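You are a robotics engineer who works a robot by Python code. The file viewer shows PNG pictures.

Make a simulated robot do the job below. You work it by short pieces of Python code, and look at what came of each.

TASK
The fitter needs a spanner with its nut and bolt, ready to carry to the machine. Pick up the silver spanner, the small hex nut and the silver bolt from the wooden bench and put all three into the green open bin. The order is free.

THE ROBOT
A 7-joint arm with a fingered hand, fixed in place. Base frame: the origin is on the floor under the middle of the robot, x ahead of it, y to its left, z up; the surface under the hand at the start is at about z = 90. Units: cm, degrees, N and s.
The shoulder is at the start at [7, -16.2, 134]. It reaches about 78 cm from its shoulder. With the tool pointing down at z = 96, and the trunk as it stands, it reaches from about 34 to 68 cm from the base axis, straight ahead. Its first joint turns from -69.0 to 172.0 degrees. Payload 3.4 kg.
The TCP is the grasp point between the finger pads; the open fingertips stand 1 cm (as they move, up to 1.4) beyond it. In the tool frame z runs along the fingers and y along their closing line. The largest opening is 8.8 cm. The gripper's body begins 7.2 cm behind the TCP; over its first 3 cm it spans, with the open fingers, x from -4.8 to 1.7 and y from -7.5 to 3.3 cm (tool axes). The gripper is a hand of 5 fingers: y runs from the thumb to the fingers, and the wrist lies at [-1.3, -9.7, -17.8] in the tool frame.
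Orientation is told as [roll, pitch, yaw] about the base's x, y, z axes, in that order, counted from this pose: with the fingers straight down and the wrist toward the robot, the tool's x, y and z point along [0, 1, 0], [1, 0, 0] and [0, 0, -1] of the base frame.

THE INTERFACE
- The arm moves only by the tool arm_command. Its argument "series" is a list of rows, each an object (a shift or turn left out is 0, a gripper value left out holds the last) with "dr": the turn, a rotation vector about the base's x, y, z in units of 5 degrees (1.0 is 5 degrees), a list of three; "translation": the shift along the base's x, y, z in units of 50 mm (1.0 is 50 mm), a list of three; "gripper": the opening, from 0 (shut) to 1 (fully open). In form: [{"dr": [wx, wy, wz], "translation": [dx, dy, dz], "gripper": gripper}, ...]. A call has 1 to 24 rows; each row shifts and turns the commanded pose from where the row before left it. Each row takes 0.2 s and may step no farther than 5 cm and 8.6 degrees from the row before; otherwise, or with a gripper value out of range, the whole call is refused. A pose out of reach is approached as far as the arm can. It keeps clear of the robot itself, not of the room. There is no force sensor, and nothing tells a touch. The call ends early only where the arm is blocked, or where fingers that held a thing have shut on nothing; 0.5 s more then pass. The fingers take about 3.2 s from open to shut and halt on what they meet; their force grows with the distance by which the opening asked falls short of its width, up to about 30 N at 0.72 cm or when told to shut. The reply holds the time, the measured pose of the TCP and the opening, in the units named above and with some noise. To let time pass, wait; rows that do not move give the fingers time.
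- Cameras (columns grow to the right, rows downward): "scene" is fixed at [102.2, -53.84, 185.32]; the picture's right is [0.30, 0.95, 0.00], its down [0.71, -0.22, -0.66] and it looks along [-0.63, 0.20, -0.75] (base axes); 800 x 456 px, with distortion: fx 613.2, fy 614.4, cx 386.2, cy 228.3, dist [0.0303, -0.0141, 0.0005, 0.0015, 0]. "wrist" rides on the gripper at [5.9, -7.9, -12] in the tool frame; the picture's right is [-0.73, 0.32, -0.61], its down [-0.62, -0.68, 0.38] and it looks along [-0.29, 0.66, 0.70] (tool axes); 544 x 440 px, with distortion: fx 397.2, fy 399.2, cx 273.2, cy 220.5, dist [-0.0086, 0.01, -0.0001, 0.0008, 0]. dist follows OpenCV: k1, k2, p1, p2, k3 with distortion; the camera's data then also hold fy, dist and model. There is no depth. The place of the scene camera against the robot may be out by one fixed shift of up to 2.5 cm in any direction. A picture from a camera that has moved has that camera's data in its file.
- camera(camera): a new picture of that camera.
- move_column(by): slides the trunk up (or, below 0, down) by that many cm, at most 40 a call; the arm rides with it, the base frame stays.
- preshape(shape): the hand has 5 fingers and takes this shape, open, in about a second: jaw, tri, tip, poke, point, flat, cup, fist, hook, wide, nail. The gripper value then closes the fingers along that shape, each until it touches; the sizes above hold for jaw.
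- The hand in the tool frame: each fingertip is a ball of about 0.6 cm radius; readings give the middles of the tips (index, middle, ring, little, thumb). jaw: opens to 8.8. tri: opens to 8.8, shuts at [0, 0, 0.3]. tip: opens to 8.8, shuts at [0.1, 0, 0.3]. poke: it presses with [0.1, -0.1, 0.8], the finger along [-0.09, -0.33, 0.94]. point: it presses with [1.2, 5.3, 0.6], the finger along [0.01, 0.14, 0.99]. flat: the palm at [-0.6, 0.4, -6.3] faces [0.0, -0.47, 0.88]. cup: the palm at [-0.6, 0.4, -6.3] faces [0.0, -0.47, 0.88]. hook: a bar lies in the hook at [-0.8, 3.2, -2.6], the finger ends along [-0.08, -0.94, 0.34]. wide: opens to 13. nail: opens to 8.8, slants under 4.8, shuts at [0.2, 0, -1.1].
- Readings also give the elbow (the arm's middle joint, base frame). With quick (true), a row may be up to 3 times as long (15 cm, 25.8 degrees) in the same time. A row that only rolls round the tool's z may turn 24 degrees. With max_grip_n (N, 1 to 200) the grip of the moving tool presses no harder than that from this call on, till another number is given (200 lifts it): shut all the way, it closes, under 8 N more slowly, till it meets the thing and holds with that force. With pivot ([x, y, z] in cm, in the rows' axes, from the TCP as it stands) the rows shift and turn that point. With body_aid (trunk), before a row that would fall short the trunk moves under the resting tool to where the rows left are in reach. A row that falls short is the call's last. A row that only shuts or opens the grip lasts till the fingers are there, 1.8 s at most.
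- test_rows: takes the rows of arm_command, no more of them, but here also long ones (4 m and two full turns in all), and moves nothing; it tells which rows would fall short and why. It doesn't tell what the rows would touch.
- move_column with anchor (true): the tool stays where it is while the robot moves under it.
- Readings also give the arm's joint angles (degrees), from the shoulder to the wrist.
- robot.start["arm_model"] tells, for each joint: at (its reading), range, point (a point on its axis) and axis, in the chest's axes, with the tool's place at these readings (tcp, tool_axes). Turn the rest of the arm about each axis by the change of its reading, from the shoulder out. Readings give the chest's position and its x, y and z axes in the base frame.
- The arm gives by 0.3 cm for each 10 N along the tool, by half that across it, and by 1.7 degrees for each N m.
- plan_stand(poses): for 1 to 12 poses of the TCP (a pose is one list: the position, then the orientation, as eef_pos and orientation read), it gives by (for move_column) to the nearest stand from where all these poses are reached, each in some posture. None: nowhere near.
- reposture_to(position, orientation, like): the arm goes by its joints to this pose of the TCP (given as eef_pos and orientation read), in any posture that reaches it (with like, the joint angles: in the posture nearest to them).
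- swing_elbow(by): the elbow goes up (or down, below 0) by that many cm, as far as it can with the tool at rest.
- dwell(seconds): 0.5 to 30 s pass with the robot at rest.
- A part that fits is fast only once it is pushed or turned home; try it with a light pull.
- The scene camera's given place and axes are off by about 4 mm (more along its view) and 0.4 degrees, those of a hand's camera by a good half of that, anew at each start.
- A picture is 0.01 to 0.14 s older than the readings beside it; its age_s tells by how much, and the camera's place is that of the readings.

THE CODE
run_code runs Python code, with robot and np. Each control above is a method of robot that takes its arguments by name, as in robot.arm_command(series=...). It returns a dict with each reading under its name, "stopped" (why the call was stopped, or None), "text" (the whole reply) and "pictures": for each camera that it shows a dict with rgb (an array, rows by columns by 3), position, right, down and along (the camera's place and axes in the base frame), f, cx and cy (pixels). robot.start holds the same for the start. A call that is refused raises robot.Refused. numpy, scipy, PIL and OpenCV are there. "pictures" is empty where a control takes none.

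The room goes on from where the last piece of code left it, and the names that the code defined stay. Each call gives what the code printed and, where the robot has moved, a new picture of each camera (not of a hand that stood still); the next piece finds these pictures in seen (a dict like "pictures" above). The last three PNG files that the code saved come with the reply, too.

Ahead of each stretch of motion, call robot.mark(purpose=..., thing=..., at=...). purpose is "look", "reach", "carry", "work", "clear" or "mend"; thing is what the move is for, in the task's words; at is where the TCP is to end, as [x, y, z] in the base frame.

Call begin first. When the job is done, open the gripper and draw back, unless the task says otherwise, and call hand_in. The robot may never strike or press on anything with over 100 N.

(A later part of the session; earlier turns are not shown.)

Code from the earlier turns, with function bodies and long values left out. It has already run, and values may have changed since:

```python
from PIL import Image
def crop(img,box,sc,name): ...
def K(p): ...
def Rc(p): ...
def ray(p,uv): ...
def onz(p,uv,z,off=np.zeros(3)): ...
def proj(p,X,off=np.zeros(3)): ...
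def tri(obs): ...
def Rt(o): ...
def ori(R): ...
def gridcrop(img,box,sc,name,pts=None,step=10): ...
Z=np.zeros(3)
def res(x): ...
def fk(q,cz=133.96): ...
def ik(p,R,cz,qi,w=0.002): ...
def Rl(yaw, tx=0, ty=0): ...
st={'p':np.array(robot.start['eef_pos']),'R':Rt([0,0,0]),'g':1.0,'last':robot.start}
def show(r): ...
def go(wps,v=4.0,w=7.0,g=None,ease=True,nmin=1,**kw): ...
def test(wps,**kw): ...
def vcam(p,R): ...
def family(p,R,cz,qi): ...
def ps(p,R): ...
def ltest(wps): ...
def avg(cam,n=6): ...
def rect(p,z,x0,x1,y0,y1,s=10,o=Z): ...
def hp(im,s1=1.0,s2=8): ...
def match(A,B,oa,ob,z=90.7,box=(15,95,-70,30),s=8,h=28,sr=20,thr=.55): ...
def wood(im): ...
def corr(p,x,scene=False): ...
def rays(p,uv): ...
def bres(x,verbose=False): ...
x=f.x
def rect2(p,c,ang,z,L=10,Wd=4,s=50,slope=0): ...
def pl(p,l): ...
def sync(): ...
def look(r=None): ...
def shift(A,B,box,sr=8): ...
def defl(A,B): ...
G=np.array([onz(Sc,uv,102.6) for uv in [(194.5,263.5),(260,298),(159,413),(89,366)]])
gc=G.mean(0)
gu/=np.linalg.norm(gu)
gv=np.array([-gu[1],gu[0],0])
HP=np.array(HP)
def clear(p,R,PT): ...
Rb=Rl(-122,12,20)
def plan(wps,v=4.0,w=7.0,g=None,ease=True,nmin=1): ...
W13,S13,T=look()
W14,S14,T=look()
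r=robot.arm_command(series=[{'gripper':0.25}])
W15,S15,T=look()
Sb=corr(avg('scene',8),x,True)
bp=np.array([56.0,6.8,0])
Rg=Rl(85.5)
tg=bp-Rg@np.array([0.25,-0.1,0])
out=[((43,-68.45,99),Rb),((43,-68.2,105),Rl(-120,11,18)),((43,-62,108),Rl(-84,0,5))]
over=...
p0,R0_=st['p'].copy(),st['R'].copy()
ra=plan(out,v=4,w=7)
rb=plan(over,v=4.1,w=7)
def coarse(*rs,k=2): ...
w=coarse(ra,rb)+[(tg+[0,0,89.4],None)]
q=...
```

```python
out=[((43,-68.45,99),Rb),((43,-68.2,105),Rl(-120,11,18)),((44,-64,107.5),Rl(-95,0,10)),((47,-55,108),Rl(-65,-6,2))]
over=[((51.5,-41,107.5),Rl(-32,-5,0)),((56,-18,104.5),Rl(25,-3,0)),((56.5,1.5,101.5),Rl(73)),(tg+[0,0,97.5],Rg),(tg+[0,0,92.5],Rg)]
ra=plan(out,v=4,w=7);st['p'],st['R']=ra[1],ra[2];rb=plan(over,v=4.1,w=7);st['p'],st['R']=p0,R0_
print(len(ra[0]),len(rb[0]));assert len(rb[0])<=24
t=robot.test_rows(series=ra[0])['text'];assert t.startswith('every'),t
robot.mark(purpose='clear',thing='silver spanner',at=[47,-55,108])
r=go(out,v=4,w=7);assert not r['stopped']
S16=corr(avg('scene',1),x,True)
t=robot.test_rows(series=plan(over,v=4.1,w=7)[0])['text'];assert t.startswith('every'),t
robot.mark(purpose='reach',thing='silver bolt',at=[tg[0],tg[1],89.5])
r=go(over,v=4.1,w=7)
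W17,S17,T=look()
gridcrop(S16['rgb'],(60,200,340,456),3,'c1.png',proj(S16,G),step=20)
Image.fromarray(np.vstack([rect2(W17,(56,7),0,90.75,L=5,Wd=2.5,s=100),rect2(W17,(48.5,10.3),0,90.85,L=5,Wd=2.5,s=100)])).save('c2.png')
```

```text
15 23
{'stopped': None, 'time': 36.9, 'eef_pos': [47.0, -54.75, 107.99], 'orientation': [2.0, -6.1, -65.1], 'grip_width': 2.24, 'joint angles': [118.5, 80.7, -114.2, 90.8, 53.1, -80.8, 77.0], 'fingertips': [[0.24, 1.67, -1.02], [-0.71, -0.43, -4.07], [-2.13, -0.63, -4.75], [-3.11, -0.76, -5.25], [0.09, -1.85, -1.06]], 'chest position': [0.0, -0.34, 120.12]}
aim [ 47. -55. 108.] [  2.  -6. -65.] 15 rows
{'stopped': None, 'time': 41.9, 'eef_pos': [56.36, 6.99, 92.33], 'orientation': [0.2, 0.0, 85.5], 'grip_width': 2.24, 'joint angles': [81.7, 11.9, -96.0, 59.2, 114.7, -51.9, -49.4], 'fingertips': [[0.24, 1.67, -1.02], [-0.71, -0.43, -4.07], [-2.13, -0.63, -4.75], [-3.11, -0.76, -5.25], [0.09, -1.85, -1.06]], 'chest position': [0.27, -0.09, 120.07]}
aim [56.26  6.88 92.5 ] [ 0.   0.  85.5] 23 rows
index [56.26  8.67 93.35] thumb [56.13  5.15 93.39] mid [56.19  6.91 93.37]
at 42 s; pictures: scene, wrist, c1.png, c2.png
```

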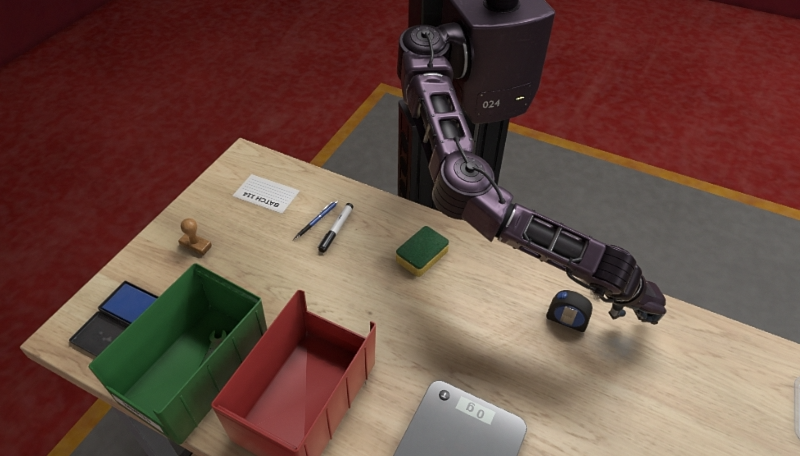

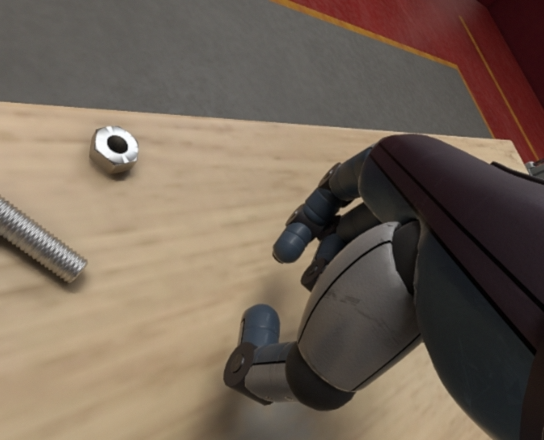

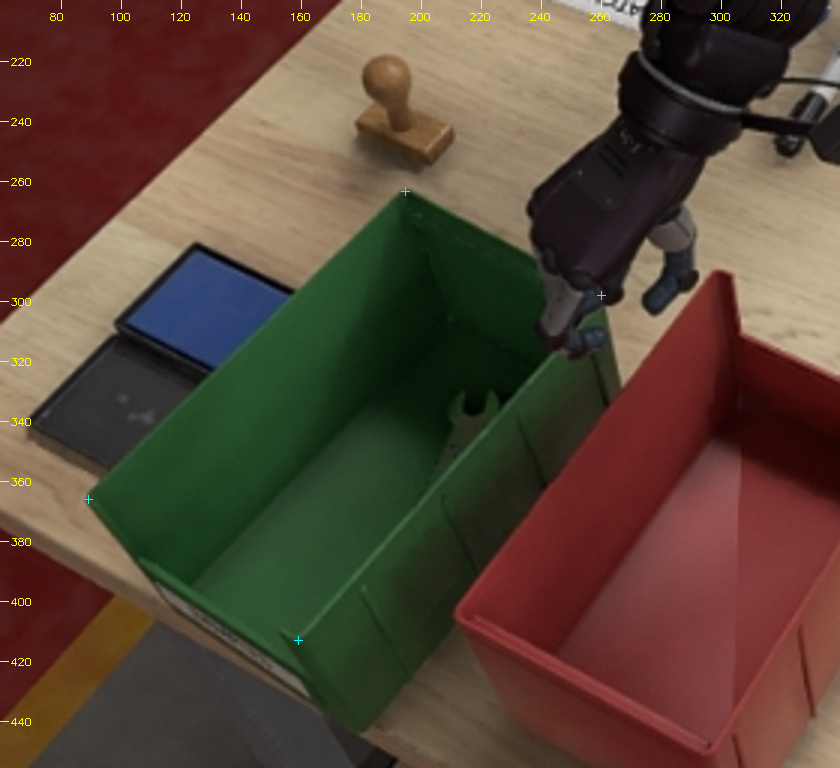

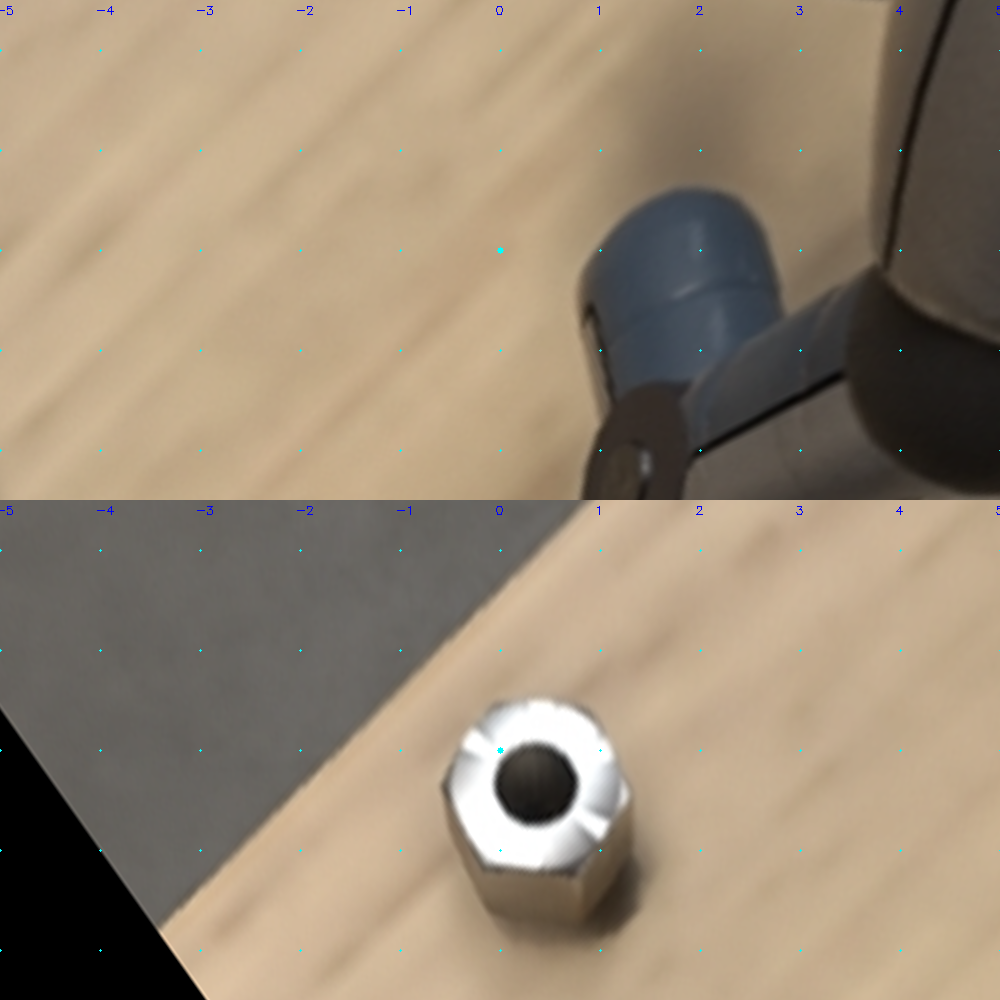

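```python
print(onz(W17,(76,270),90.55),onz(W17,(0,215),90.7))
box=(470,220,700,380)
Image.fromarray(np.vstack([np.array(Image.fromarray(p['rgb']).crop(box).resize((920,640),Image.BICUBIC)) for p in(S16,S17)])).save('c1.png')
Image.fromarray(rect2(W17,(51,4),0,90.6,L=9,Wd=8,s=60)).save('c2.png')
W18=corr(avg('wrist',1),x);print(shift(W17,W18,(20,225,95,290)))
```

```text
[50.37  4.79 90.55] [47.54  5.05 90.7 ]
(0.1, -0.1, 1.0)
at 42 s; pictures: c1.png, c2.png
```

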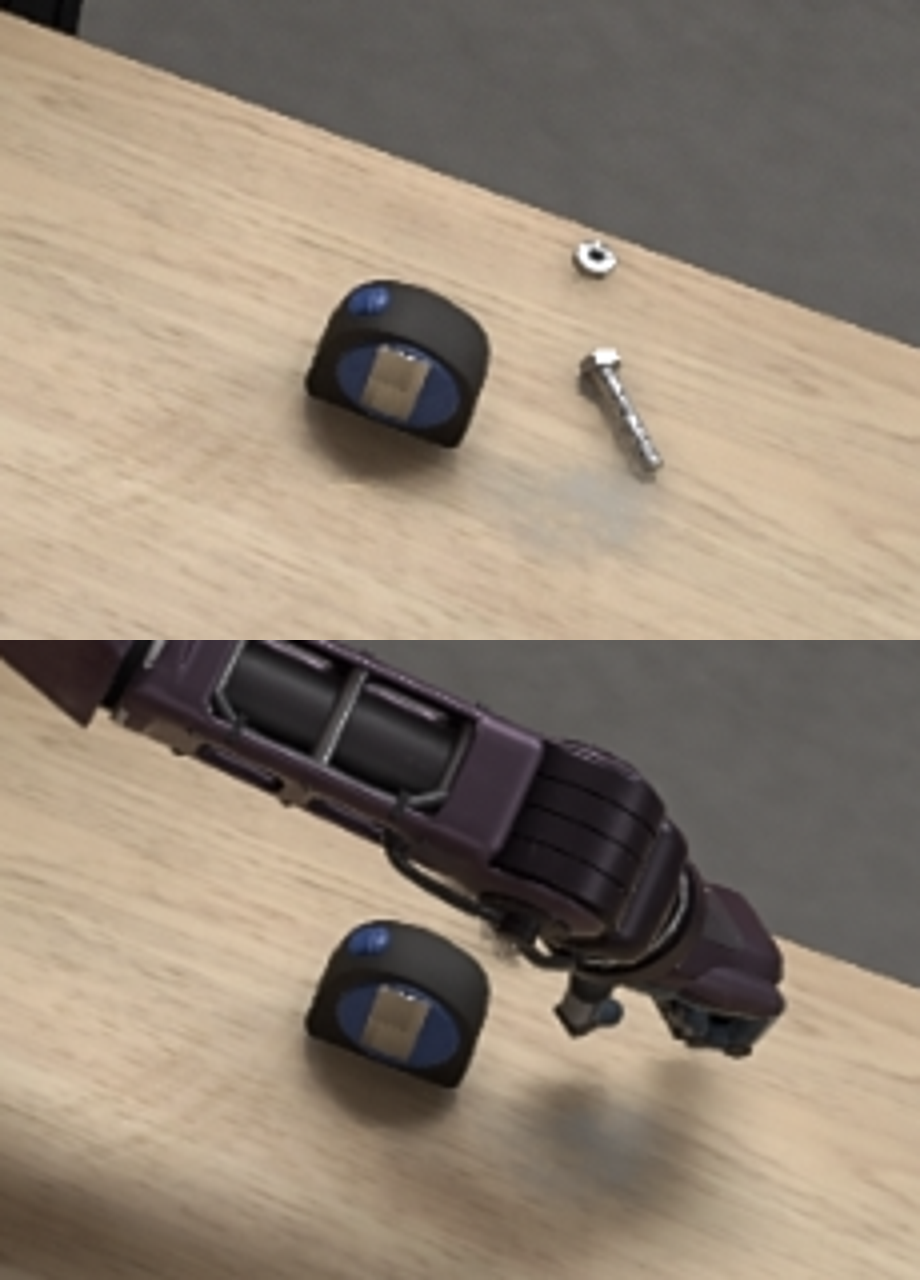

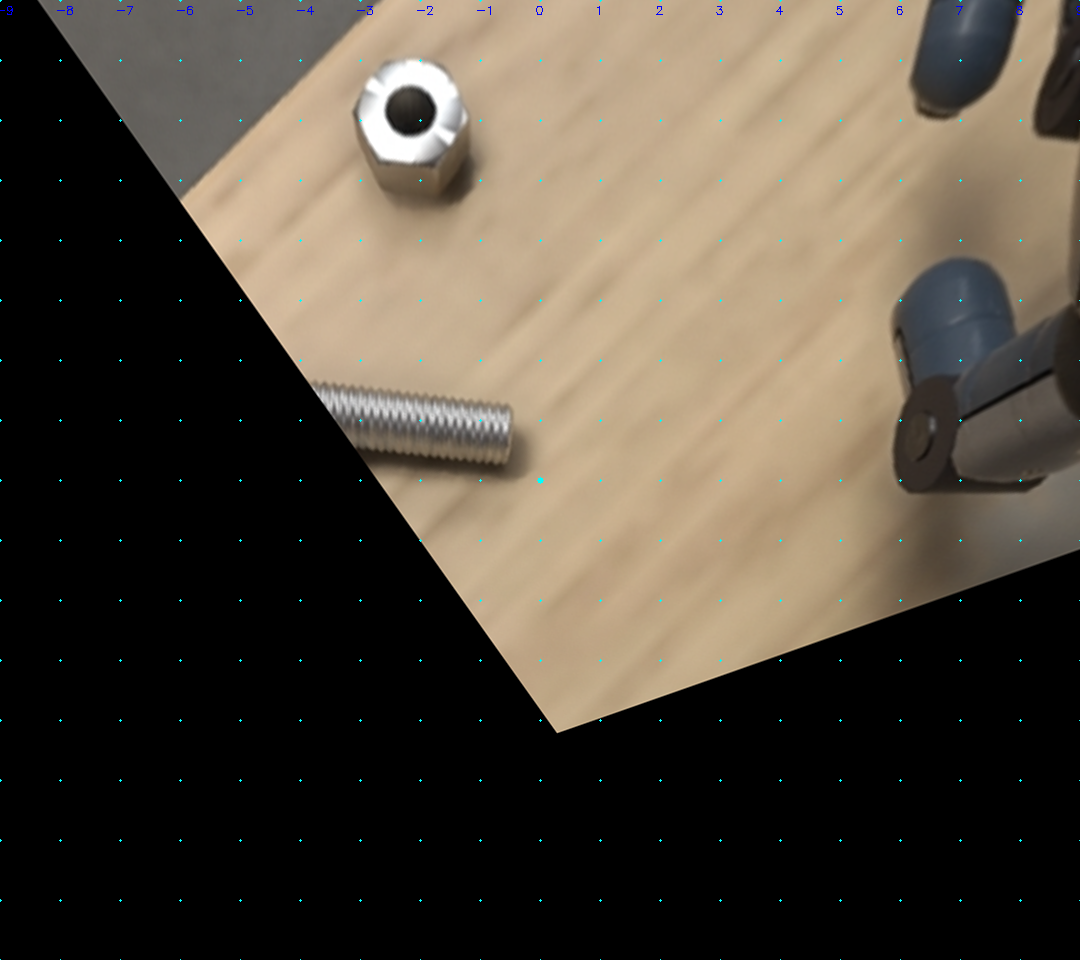

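```python
bp=np.array([47.0,5.05,0]);Rg=Rl(85);tg=bp-Rg@np.array([0.25,-0.1,0])
sync()
wps=[(tg+[1.0,0.2,92.4],Rg),(tg+[0,0,91.2],Rg)]
ltest(wps+[(tg+[0,0,89.3],Rg)])
robot.mark(purpose='reach',thing='silver bolt',at=[tg[0],tg[1],89.5])
r=go(wps,v=2.2)
W19,S19,T=look()
Image.fromarray(np.vstack([rect2(W19,(47,5),0,90.75,L=5,Wd=2.5,s=100),rect2(W19,(48.5,10.3),0,90.85,L=5,Wd=2.5,s=100)])).save('c2.png')
```

```text
every row is in reach
{'stopped': None, 'time': 43.8, 'eef_pos': [47.19, 4.7, 91.19], 'orientation': [0.0, 0.0, 85.2], 'grip_width': 2.24, 'joint angles': [86.4, 25.1, -107.2, 92.8, 101.9, -36.7, -26.4], 'fingertips': [[0.24, 1.67, -1.02], [-0.71, -0.43, -4.07], [-2.13, -0.63, -4.75], [-3.11, -0.76, -5.25], [0.09, -1.85, -1.06]], 'chest position': [0.19, -0.13, 120.24]}
aim [47.26  5.13 91.2 ] [ 0.  0. 85.] 6 rows
index [47.09  6.38 92.21] thumb [46.95  2.86 92.25] mid [47.02  4.62 92.23]
at 44 s; pictures: scene, wrist, c2.png
```

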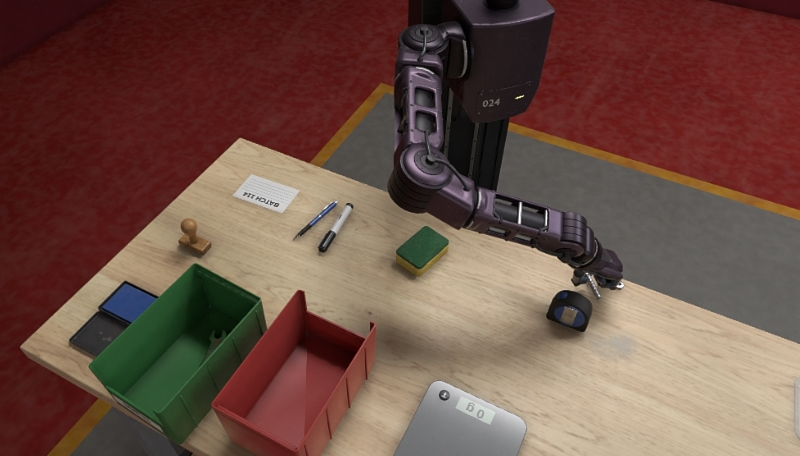

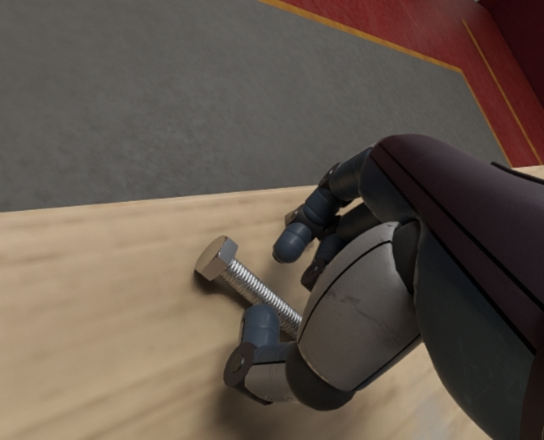

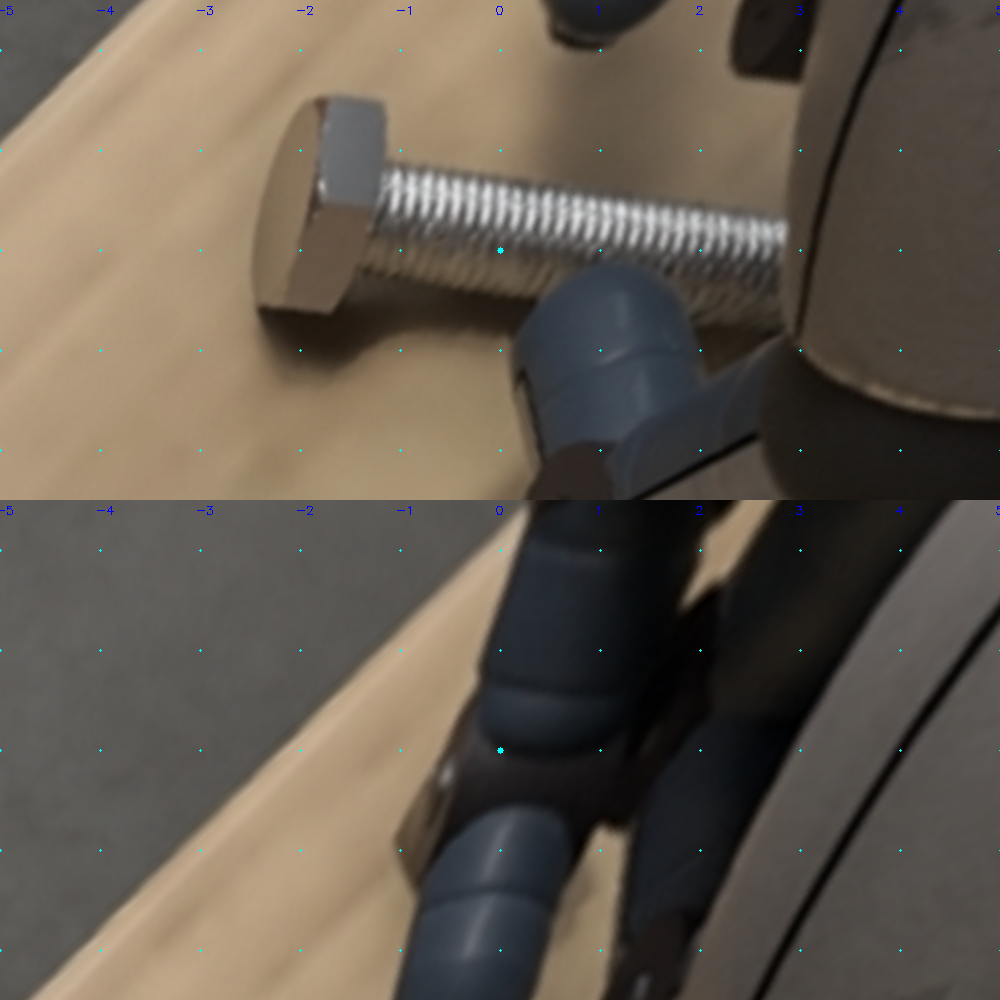

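```python
sync()
r=go([(np.array([47.3,5.1,90.6]),None),(np.array([47.3,5.12,89.68]),None)],v=0.7,ease=False)
W20,S20,T=look();defl(W19,W20)
Image.fromarray(rect2(W20,(47,5),0,90.75,L=5,Wd=3.5,s=100)).save('c2.png')
```

```text
{'stopped': None, 'time': 44.8, 'eef_pos': [47.4, 5.39, 89.73], 'orientation': [0.0, 0.0, 85.2], 'grip_width': 2.24, 'joint angles': [84.4, 23.7, -107.3, 90.7, 101.2, -35.9, -27.1], 'fingertips': [[0.24, 1.67, -1.02], [-0.71, -0.43, -4.07], [-2.13, -0.63, -4.75], [-3.11, -0.76, -5.25], [0.09, -1.85, -1.06]], 'chest position': [0.19, -0.11, 120.24]}
aim [47.3   5.12 89.68] [ 0.  0. 85.] 3 rows
index [47.3   7.07 90.75] thumb [47.16  3.55 90.79] mid [47.23  5.31 90.77]
index (0.2, 0.3, 0.9) thumb (-0.1, 0.1, 0.96)
at 45 s; pictures: scene, wrist, c2.png
```

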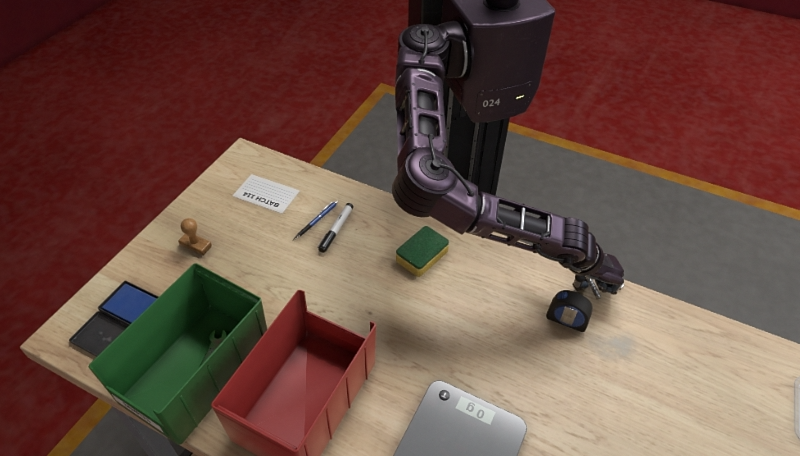

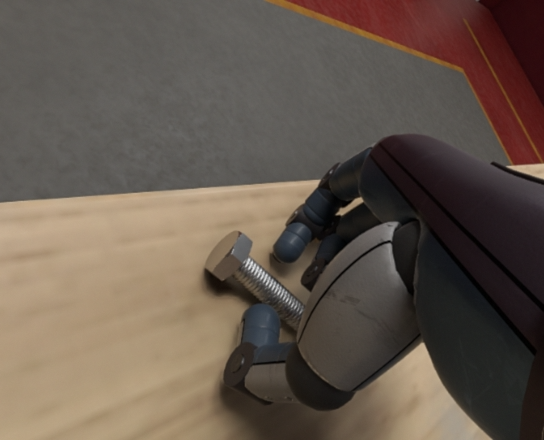

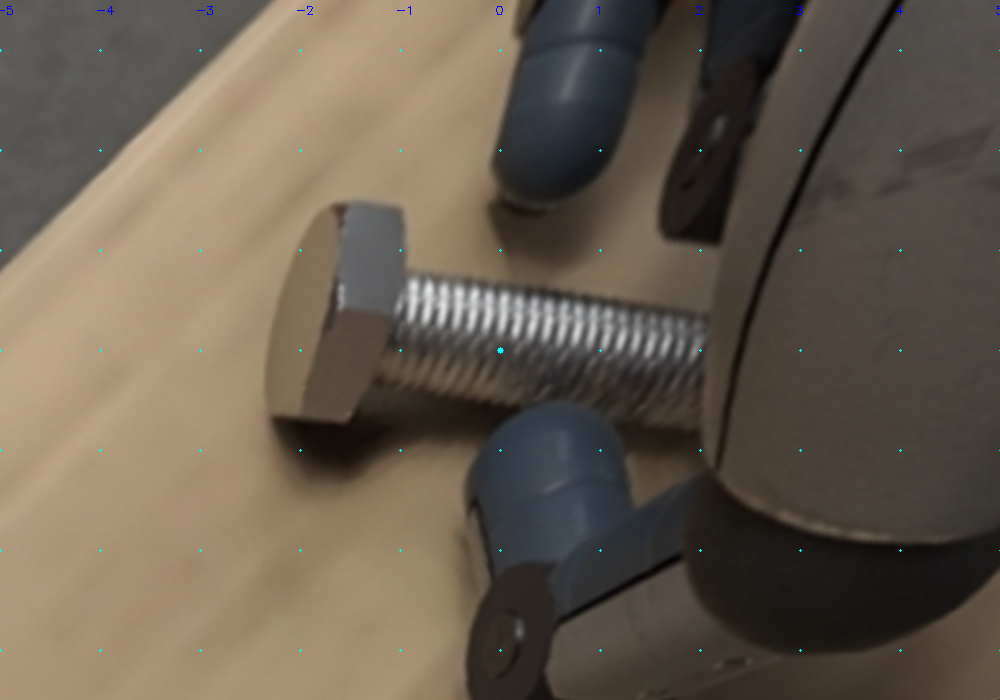

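```python
r=robot.arm_command(series=[{'translation':[0,0,-0.1/5]},{'gripper':0}],max_grip_n=5);show(r)
W21,S21,T=look()
gridcrop(W21['rgb'],(180,200,340,400),5,'c2.png',step=20)
```

```text
{'stopped': None, 'time': 46.5, 'eef_pos': [47.23, 5.51, 89.75], 'orientation': [0.0, 0.0, 85.2], 'grip_width': 0.53, 'joint angles': [84.3, 23.6, -107.5, 90.7, 100.9, -35.7, -26.8], 'fingertips': [[0.32, 0.6, -1.08], [-0.69, -0.26, -4.39], [-2.08, -0.61, -4.98], [-2.94, -0.74, -5.5], [0.16, -1.2, -1.26]], 'chest position': [0.19, -0.12, 120.24]}
index [46.96  6.13 90.83] thumb [46.97  4.33 91.01] mid [46.97  5.23 90.92]
at 47 s; pictures: scene, wrist, c2.png
```

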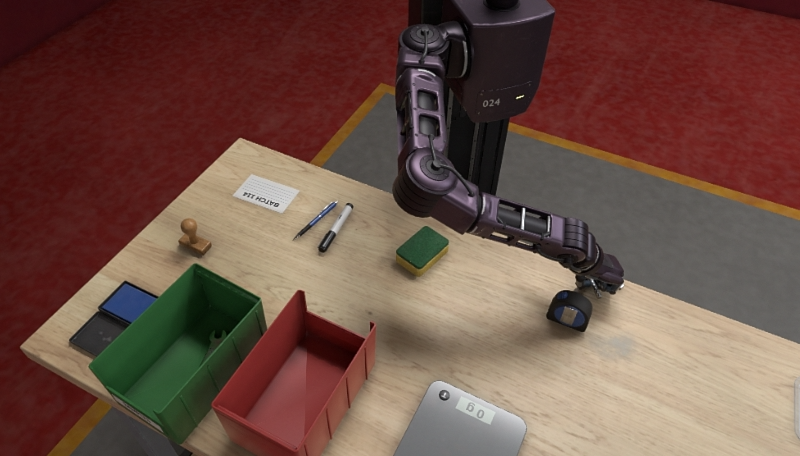

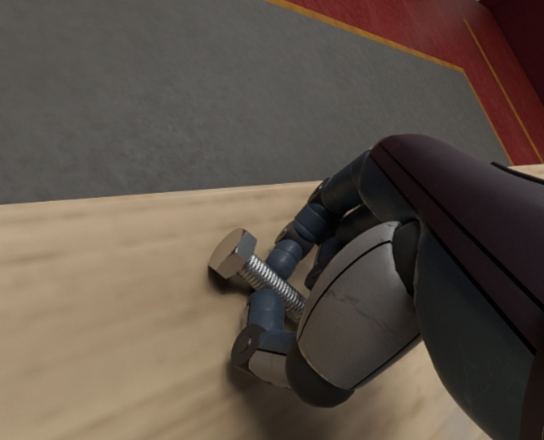

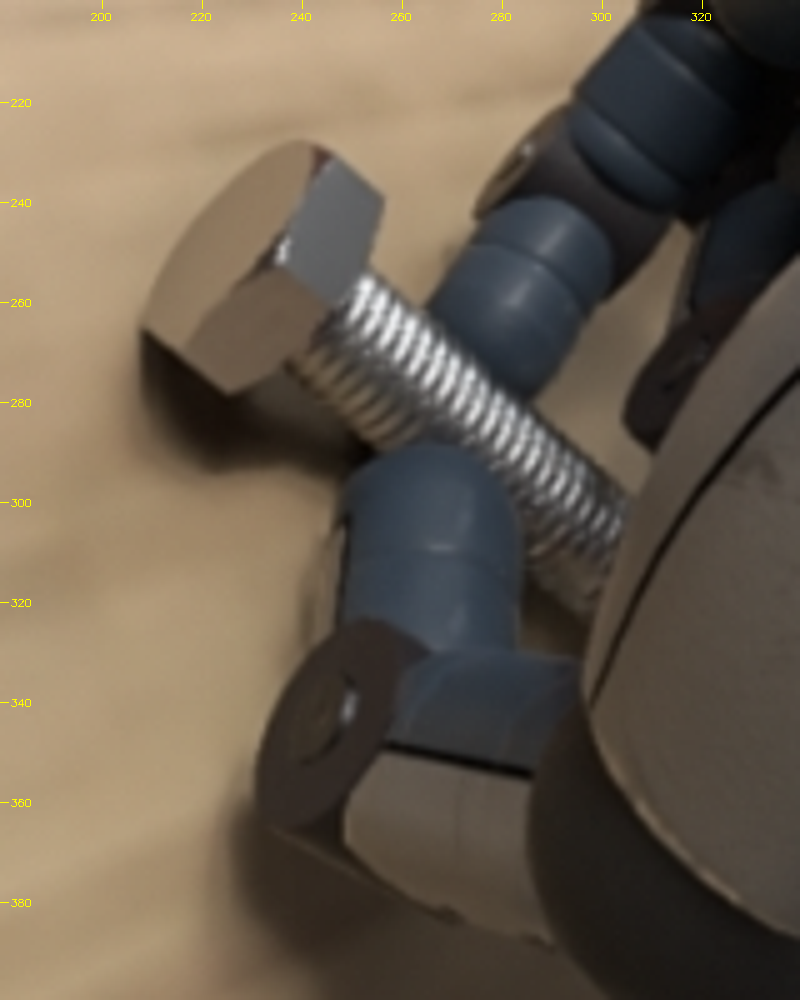

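```python
robot.mark(purpose='carry',thing='silver bolt',at=[42.3,-71,91.2])
sync()
r=go([(st['p']+[0,0,3.2],None)],v=0.8,ease=False)
W22,S22,T=look()
print('bolt',shift(W21,W22,(215,230,300,300),12))
gridcrop(W22['rgb'],(180,200,340,400),5,'c2.png',step=20)
```

```text
{'stopped': None, 'time': 48.0, 'eef_pos': [47.47, 5.39, 92.82], 'orientation': [0.0, 0.0, 85.3], 'grip_width': 0.51, 'joint angles': [89.6, 24.3, -107.3, 93.2, 104.3, -37.7, -25.6], 'fingertips': [[0.32, 0.6, -1.08], [-0.65, -0.23, -4.79], [-2.08, -0.45, -5.38], [-3.13, -0.5, -5.81], [0.16, -1.2, -1.26]], 'chest position': [0.15, -0.13, 119.7]}
aim [47.23  5.51 92.95] [ 0.  0. 85.] 4 rows
index [47.2   6.01 93.9 ] thumb [47.21  4.21 94.08] mid [47.21  5.11 93.99]
bolt (-2.2, -2.2, 0.45)
at 48 s; pictures: scene, wrist, c2.png
```

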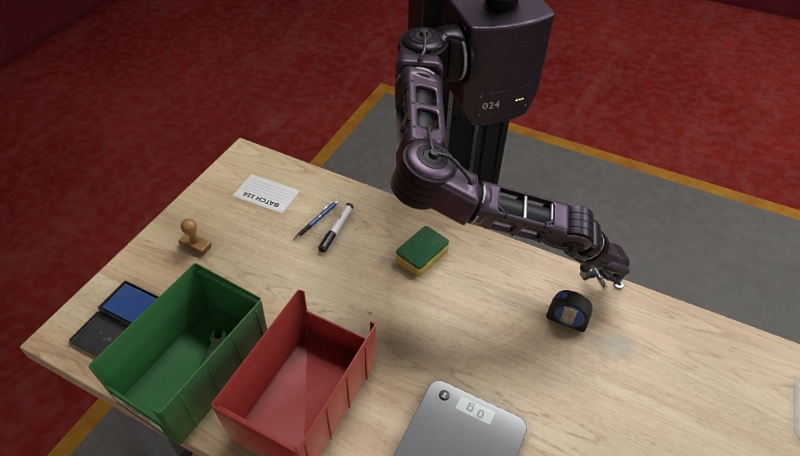

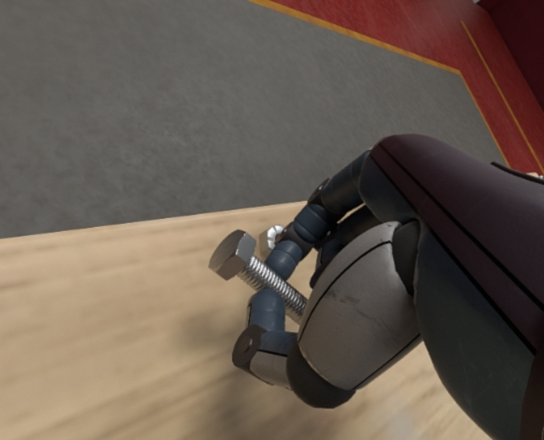

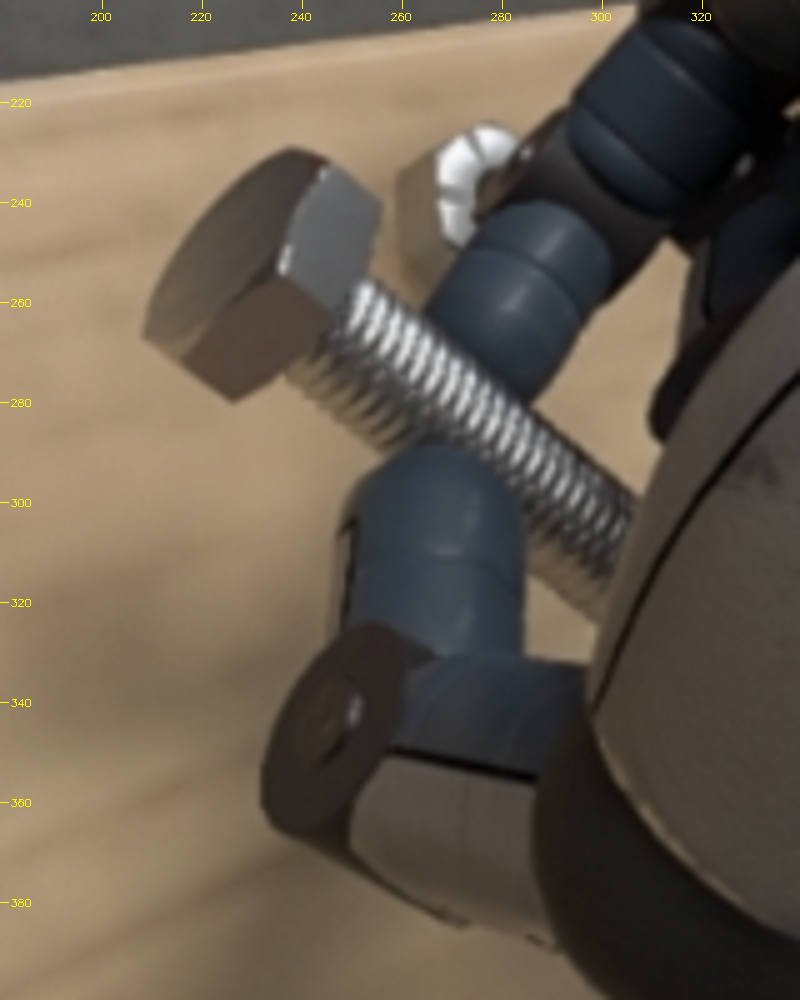

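```python
spA=onz(W15,(64,197),91.3);spB=onz(W15,(412,375),90.9);print((np.array([spA,spB])-gc)@np.array([gu,gv]).T)
def dseg(X,A,B):
    d=(B-A)[:2];t=np.clip(((X-A)[:,:2]@d)/(d@d),0,1);return np.linalg.norm((X-A)[:,:2]-t[:,None]*d,axis=1)
BP=np.array([(x_,-.3,-1.1) for x_ in(-3.3,-2,-1,0,1,2.3)])
res_=[]
for yaw in range(-70,1,10):
  for tx in(0,10,20):
    for ty in(-15,-8,0,8):
      R=Rl(yaw,tx,ty)
      for u in np.arange(0,7.1,.5):
        for v in np.arange(-4,1,.5):
          p=np.r_[(gc+u*gu+v*gv)[:2],91.0];c=clear(p,R,HP)[0];d=dseg(p+BP@R.T,spA,spB).min()
          res_.append((min(c,d),c,d,yaw,tx,ty,u,v))
res_.sort(reverse=True)
for q in res_[:10]:
    p=np.r_[(gc+q[6]*gu+q[7]*gv)[:2],91.0];print(np.round(q,2),p,ik(p,Rl(*q[3:6]),119.8,np.array([80,70,-110,50,80,-50,60.])))
```

```text
[[ 7.84  3.36]
 [-6.72 -0.92]]
[  1.36   1.57   1.36 -10.    20.   -15.     2.5   -2.  ] [ 42.79 -72.17  91.  ] (array([ 72.54,  61.5 , -83.99,  11.54, 100.16, -54.53, -49.51]), np.float64(4.419403616509344))
[  1.28   1.28   1.43   0.    20.   -15.     2.    -2.  ] [ 42.45 -71.8   91.  ] (array([ 71.7 ,  62.24, -81.25,  11.55, 102.8 , -56.  , -61.91]), np.float64(4.063397493378113))
[  1.28   1.28   1.57   0.    20.   -15.     2.5   -2.  ] [ 42.79 -72.17  91.  ] (array([ 71.72,  62.16, -80.99,  11.55, 102.45, -55.64, -61.83]), np.float64(4.479312026794239))
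[  1.28   1.28   1.71   0.    20.   -15.     3.    -2.  ] [ 43.12 -72.54  91.  ] (array([ 71.74,  62.08, -80.69,  11.54, 102.07, -55.28, -61.76]), np.float64(4.895720237206211))
[  1.23   1.37   1.23   0.    20.   -15.     3.    -1.5 ] [ 43.49 -72.21  91.  ] (array([ 71.98,  61.65, -80.9 ,  11.54, 101.82, -55.3 , -61.24]), np.float64(4.826022015689348))
[  1.21   1.57   1.21 -10.    20.   -15.     2.    -2.  ] [ 42.45 -71.8   91.  ] (array([ 72.56,  61.58, -84.42,  11.55, 100.66, -54.87, -49.59]), np.float64(4.002455219207555))
[  1.21   1.28   1.21 -20.    20.   -15.     2.5   -2.  ] [ 42.79 -72.17  91.  ] (array([ 73.32,  60.84, -86.77,  11.54,  97.49, -54.15, -37.02]), np.float64(4.481644367322847))
[  1.18   1.18   1.35 -20.    20.   -15.     3.    -2.  ] [ 43.12 -72.54  91.  ] (array([ 73.36,  60.78, -86.7 ,  11.54,  97.31, -53.77, -36.94]), np.float64(4.8996902023244955))
[  1.18   1.18   1.5  -10.    20.   -15.     3.    -2.  ] [ 43.12 -72.54  91.  ] (array([ 72.5 ,  61.43, -83.38,  11.54,  99.51, -54.2 , -49.42]), np.float64(4.83682890705516))
[  1.14   1.14   1.29   0.    20.   -15.     1.5   -2.  ] [ 42.12 -71.42  91.  ] (array([ 71.71,  62.32, -81.65,  11.56, 103.28, -56.36, -61.98]), np.float64(3.6479784512225124))
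at 48 s; pictures: none, as the robot has not moved
```

```python
sh=np.array([7,-16.2,119.8]);wr=np.array([-1.3,-9.7,-17.8])
def search(BP,obst,z=91.0):
  res_=[]
  for yaw in range(-110,1,10):
   for tx in(-10,-5,0,5,10,20):
    for ty in(-15,-8,0,8,15,22):
      R=Rl(yaw,tx,ty)
      for u in np.arange(-5,6.1,.5):
        for v in np.arange(-4,4.1,.5):
          p=np.r_[(gc+u*gu+v*gv)[:2],z]
          if np.linalg.norm(p+R@wr-sh)>54.8: continue
          d=min(dseg(p+BP@R.T,A,B).min() for A,B in obst)-0.8
          if d<0.4: continue
          c=clear(p,R,HP)[0];res_.append((min(c,d),c,d+.8,yaw,tx,ty,u,v))
  res_.sort(reverse=True);seen_=set()
  for q in res_:
    if q[3] in seen_: continue
    seen_.add(q[3]);print(np.round(q,2),np.r_[(gc+q[6]*gu+q[7]*gv)[:2],z])
search(BP,[(spA,spB)])
```

```text
[   0.85    0.85    1.73 -110.     20.     15.     -3.      2.5 ] [ 42.48 -65.07  91.  ]
[   0.73    0.73    1.62 -100.     20.     15.     -3.      3.  ] [ 42.86 -64.74  91.  ]
[  0.68   0.68   1.52 -90.    20.    22.    -2.5    3.5 ] [ 43.56 -64.78  91.  ]
[  0.57   0.57   1.62 -80.    20.    22.    -3.     4.  ] [ 43.6  -64.07  91.  ]
[ -0.02  -0.02   1.24 -60.    10.     0.    -4.5    4.  ] [ 42.6  -62.95  91.  ]
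[ -0.07  -0.07   1.24 -70.    10.     8.    -3.5    4.  ] [ 43.27 -63.7   91.  ]
[ -0.66  -0.66   1.2  -50.     0.    -8.    -1.    -3.  ] [ 39.71 -70.22  91.  ]
[ -0.92  -0.92   1.92 -40.   -10.   -15.     2.    -3.  ] [ 41.71 -72.46  91.  ]
[ -2.51  -2.51   1.82 -30.   -10.   -15.     1.5   -3.  ] [ 41.37 -72.09  91.  ]
[ -4.    -4.     1.47 -20.    20.   -15.    -5.     4.  ] [ 42.27 -62.58  91.  ]
[ -4.64  -4.64   1.2  -10.    20.   -15.    -5.     3.5 ] [ 41.9  -62.91  91.  ]
[ -5.23  -5.23   1.23   0.    10.   -15.    -3.     4.  ] [ 43.6  -64.07  91.  ]
at 48 s; pictures: none, as the robot has not moved
```

```python
def search2(z,ur=(-4,5.1),cond=lambda p,R:True):
  res_=[]
  for yaw in range(-100,1,10):
   for tx in(-10,-5,0,5,10,15):
    for ty in(-15,-8,0,8,15):
      R=Rl(yaw,tx,ty)
      for u in np.arange(*ur,.5):
        for v in np.arange(-3,3.1,.5):
          p=np.r_[(gc+u*gu+v*gv)[:2],z]
          if np.linalg.norm(p+R@wr-sh)>54.8 or not cond(p,R): continue
          res_.append((clear(p,R,HP)[0],yaw,tx,ty,u,v))
  res_.sort(reverse=True);seen_=set()
  for q in res_:
    if q[1] in seen_: continue
    seen_.add(q[1]);print(np.round(q,2),np.r_[(gc+q[4]*gu+q[5]*gv)[:2],z])
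search2(91.3)
```

```text
[  1.39 -80.    10.     8.    -2.     2.  ] [ 42.78 -66.15  91.3 ]
[  1.35 -60.    10.    15.    -2.5    3.  ] [ 43.19 -65.11  91.3 ]
[  1.3 -50.   10.    8.   -3.5   2. ] [ 41.78 -65.03  91.3 ]
[  1.28 -70.     5.    15.    -0.5    2.5 ] [ 44.15 -66.94  91.3 ]
[  1.17 -90.    15.    15.    -2.     2.5 ] [ 43.15 -65.82  91.3 ]
[   1.04 -100.     15.     15.     -2.      2.  ] [ 42.78 -66.15  91.3 ]
[  0.79 -40.     5.     8.    -3.     3.  ] [ 42.86 -64.74  91.3 ]
[  0.66 -30.     5.     8.    -4.     3.  ] [ 42.19 -63.99  91.3 ]
[  0.02 -20.     5.     0.    -4.     2.5 ] [ 41.82 -64.32  91.3 ]
[ -3.29 -10.    10.    -8.    -4.     3.  ] [ 42.19 -63.99  91.3 ]
[ -4.61   0.    10.   -15.    -3.     2.5 ] [ 42.48 -65.07  91.3 ]
at 48 s; pictures: none, as the robot has not moved
```

```python
Rb=Rl(-70,4,13);pb=np.r_[(gc+0.3*gu+2.1*gv)[:2],91.3];print(pb,clear(pb,Rb,HP),np.linalg.norm(pb+Rb@wr-sh))
sync()
wps=[((48.5,4,99.5),Rl(80)),((53,-12,104),Rl(40)),((51,-36,107.5),Rl(-15,-2,3)),((46,-59,107.5),Rl(-60,0,10)),((pb[0],pb[1],104.5),Rb)]
ra=plan(wps,v=4.1,w=7);print(len(ra[0]));assert len(ra[0])<=24
ltest(coarse(ra)+[(pb,Rb)])
t=robot.test_rows(series=ra[0])['text'];assert t.startswith('every'),t
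robot.mark(purpose='carry',thing='silver bolt',at=pb.tolist())
r=go(wps,v=4.1,w=7)
W23,S23,T=look()
gridcrop(S23['rgb'],(60,200,340,456),3,'c1.png',proj(S23,G),step=20)
```

```text
[ 44.38 -67.8   91.3 ] (np.float64(1.0237841680855553), np.float64(92.96982483779288)) 55.24793298380362
25
Traceback (most recent call last):
  File "code44", line 5, in <module>
    ra=plan(wps,v=4.1,w=7);print(len(ra[0]));assert len(ra[0])<=24
                                                    ^^^^^^^^^^^^^^
AssertionError
at 48 s; pictures: none, as the robot has not moved
```

```python
Rb=Rl(-68,5,13);pb=np.r_[(gc-0.3*gu+2.2*gv)[:2],91.3];print(pb,clear(pb,Rb,HP),np.linalg.norm(pb+Rb@wr-sh))
wps=[((48.5,4,99.5),Rl(77)),((52,-12,104),Rl(42)),((50.5,-36,107),Rl(-7,-2,3)),((46,-59,107),Rl(-53,0,10)),((pb[0],pb[1],104.5),Rb)]
ra=plan(wps,v=4.1,w=7.6);print(len(ra[0]));assert len(ra[0])<=24
ltest(coarse(ra)+[(pb,Rb)])
t=robot.test_rows(series=ra[0])['text'];assert t.startswith('every'),t
robot.mark(purpose='carry',thing='silver bolt',at=pb.tolist())
r=go(wps,v=4.1,w=7.6)
W23,S23,T=look()
gridcrop(S23['rgb'],(60,200,340,456),3,'c1.png',proj(S23,G),step=20)
```

```text
[ 44.06 -67.29  91.3 ] (np.float64(1.1590740629045513), np.float64(93.03751276968018)) 55.03873379296304
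23
every row is in reach
{'stopped': None, 'time': 53.2, 'eef_pos': [43.74, -67.16, 104.51], 'orientation': [13.0, 5.0, -67.8], 'grip_width': 0.51, 'joint angles': [118.6, 80.5, -121.7, 53.1, 82.2, -58.3, 47.7], 'fingertips': [[0.32, 0.6, -1.08], [-0.65, -0.23, -4.79], [-2.08, -0.45, -5.38], [-3.13, -0.5, -5.81], [0.16, -1.2, -1.26]], 'chest position': [0.01, -0.4, 120.02]}
aim [ 44.06 -67.29 104.5 ] [ 13.   5. -68.] 23 rows
index [ 44.07 -67.78 105.58] thumb [ 43.21 -66.2  105.87] mid [ 43.64 -66.99 105.73]
at 53 s; pictures: scene, wrist, c1.png
```

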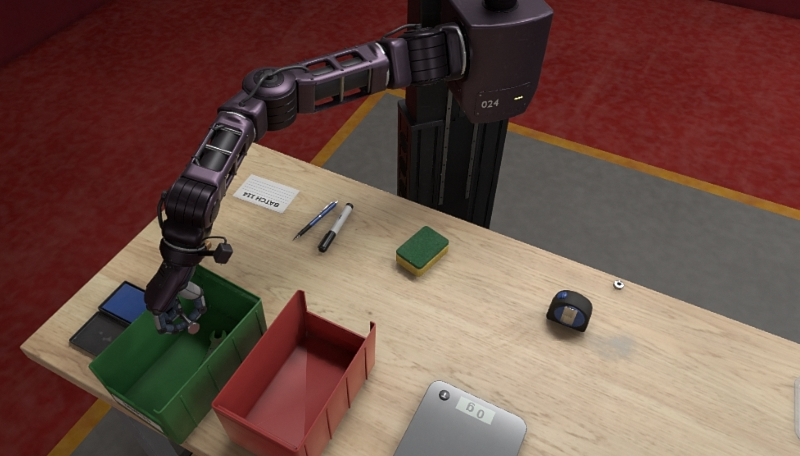

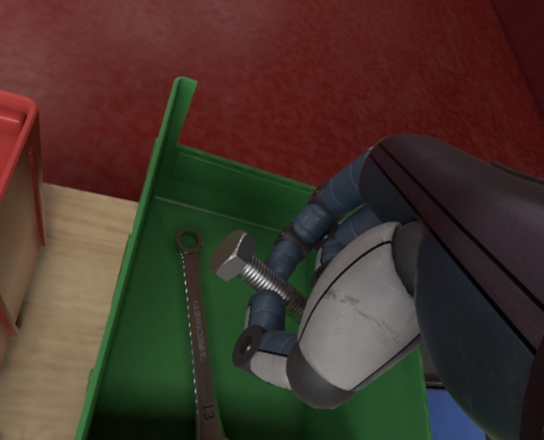

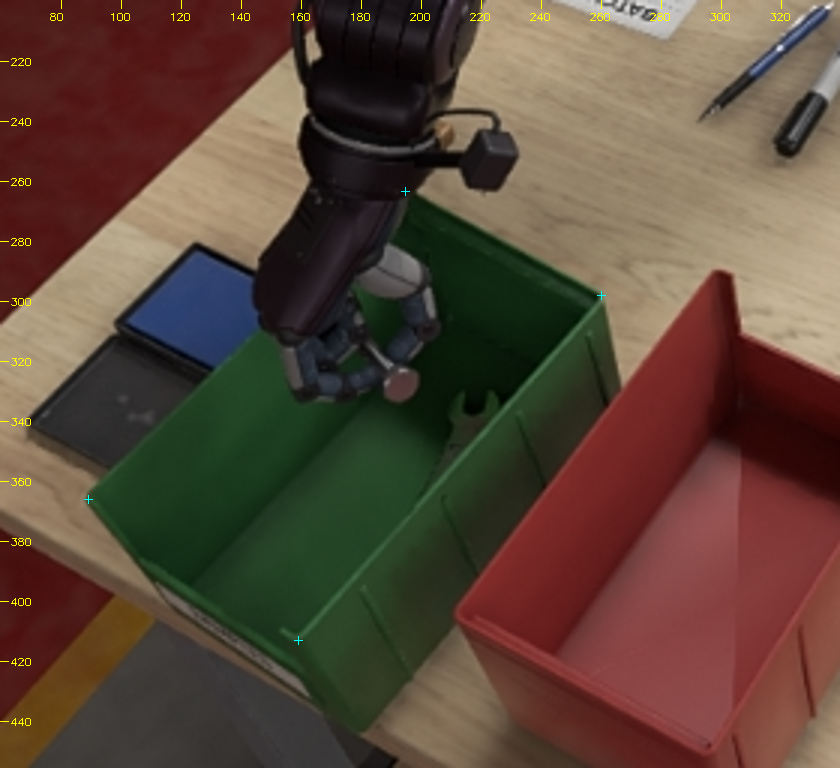

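```python
rg,e=tri([(W15,(64,197),Z),(W23,(189,238),Z)]);print('ring top',rg,e)
assert rg[2]<91.9
sync()
wps=[(pb+[0,0,0.1],Rb)]
t=robot.test_rows(series=plan(wps,v=3)[0])['text'];assert t.startswith('every'),t
r=go(wps,v=3);assert not r['stopped']
robot.mark(purpose='clear',thing='silver bolt',at=[46,-59,107])
r=robot.arm_command(series=[{'gripper':0.3}]);show(r)
W24,S24,T=look()
gridcrop(S24['rgb'],(60,200,340,456),3,'c1.png',proj(S24,G),step=20)
```

```text
ring top [ 50.18 -72.22  91.99] [0.01, 0.01]
Traceback (most recent call last):
  File "code46", line 3, in <module>
    assert rg[2]<91.9
           ^^^^^^^^^^
AssertionError
at 53 s; pictures: none, as the robot has not moved
```

```python
sync();pb[2]=91.9
wps=[(pb,Rb)]
t=robot.test_rows(series=plan(wps,v=3)[0])['text'];assert t.startswith('every'),t
robot.mark(purpose='carry',thing='silver bolt',at=pb.tolist())
r=go(wps,v=3);assert not r['stopped']
robot.mark(purpose='clear',thing='silver bolt',at=[44,-67,105])
r=robot.arm_command(series=[{'gripper':0.31}]);show(r)
W24,S24,T=look()
gridcrop(S24['rgb'],(60,200,340,456),3,'c1.png',proj(S24,G),step=20)
```

```text
{'stopped': None, 'time': 55.6, 'eef_pos': [44.06, -67.33, 91.94], 'orientation': [13.0, 4.9, -67.7], 'grip_width': 0.51, 'joint angles': [90.8, 75.1, -122.6, 45.6, 98.9, -35.6, 47.9], 'fingertips': [[0.32, 0.6, -1.08], [-0.65, -0.23, -4.79], [-2.08, -0.45, -5.38], [-3.13, -0.5, -5.81], [0.16, -1.2, -1.26]], 'chest position': [0.02, -0.4, 120.02]}
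aim [ 44.06 -67.29  91.9 ] [ 13.   5. -68.] 6 rows
{'stopped': None, 'time': 56.9, 'eef_pos': [44.07, -67.33, 91.97], 'orientation': [13.0, 4.9, -67.8], 'grip_width': 2.82, 'joint angles': [90.8, 75.1, -122.6, 45.6, 99.0, -35.6, 47.9], 'fingertips': [[0.22, 1.9, -1.09], [-0.7, -0.37, -3.99], [-2.11, -0.68, -4.75], [-2.96, -0.7, -5.29], [0.09, -2.08, -1.27]], 'chest position': [0.02, -0.4, 120.02]}
index [ 44.79 -69.18  92.92] thumb [ 43.14 -65.59  93.4 ] mid [ 43.97 -67.38  93.16]
at 57 s; pictures: scene, wrist, c1.png
```

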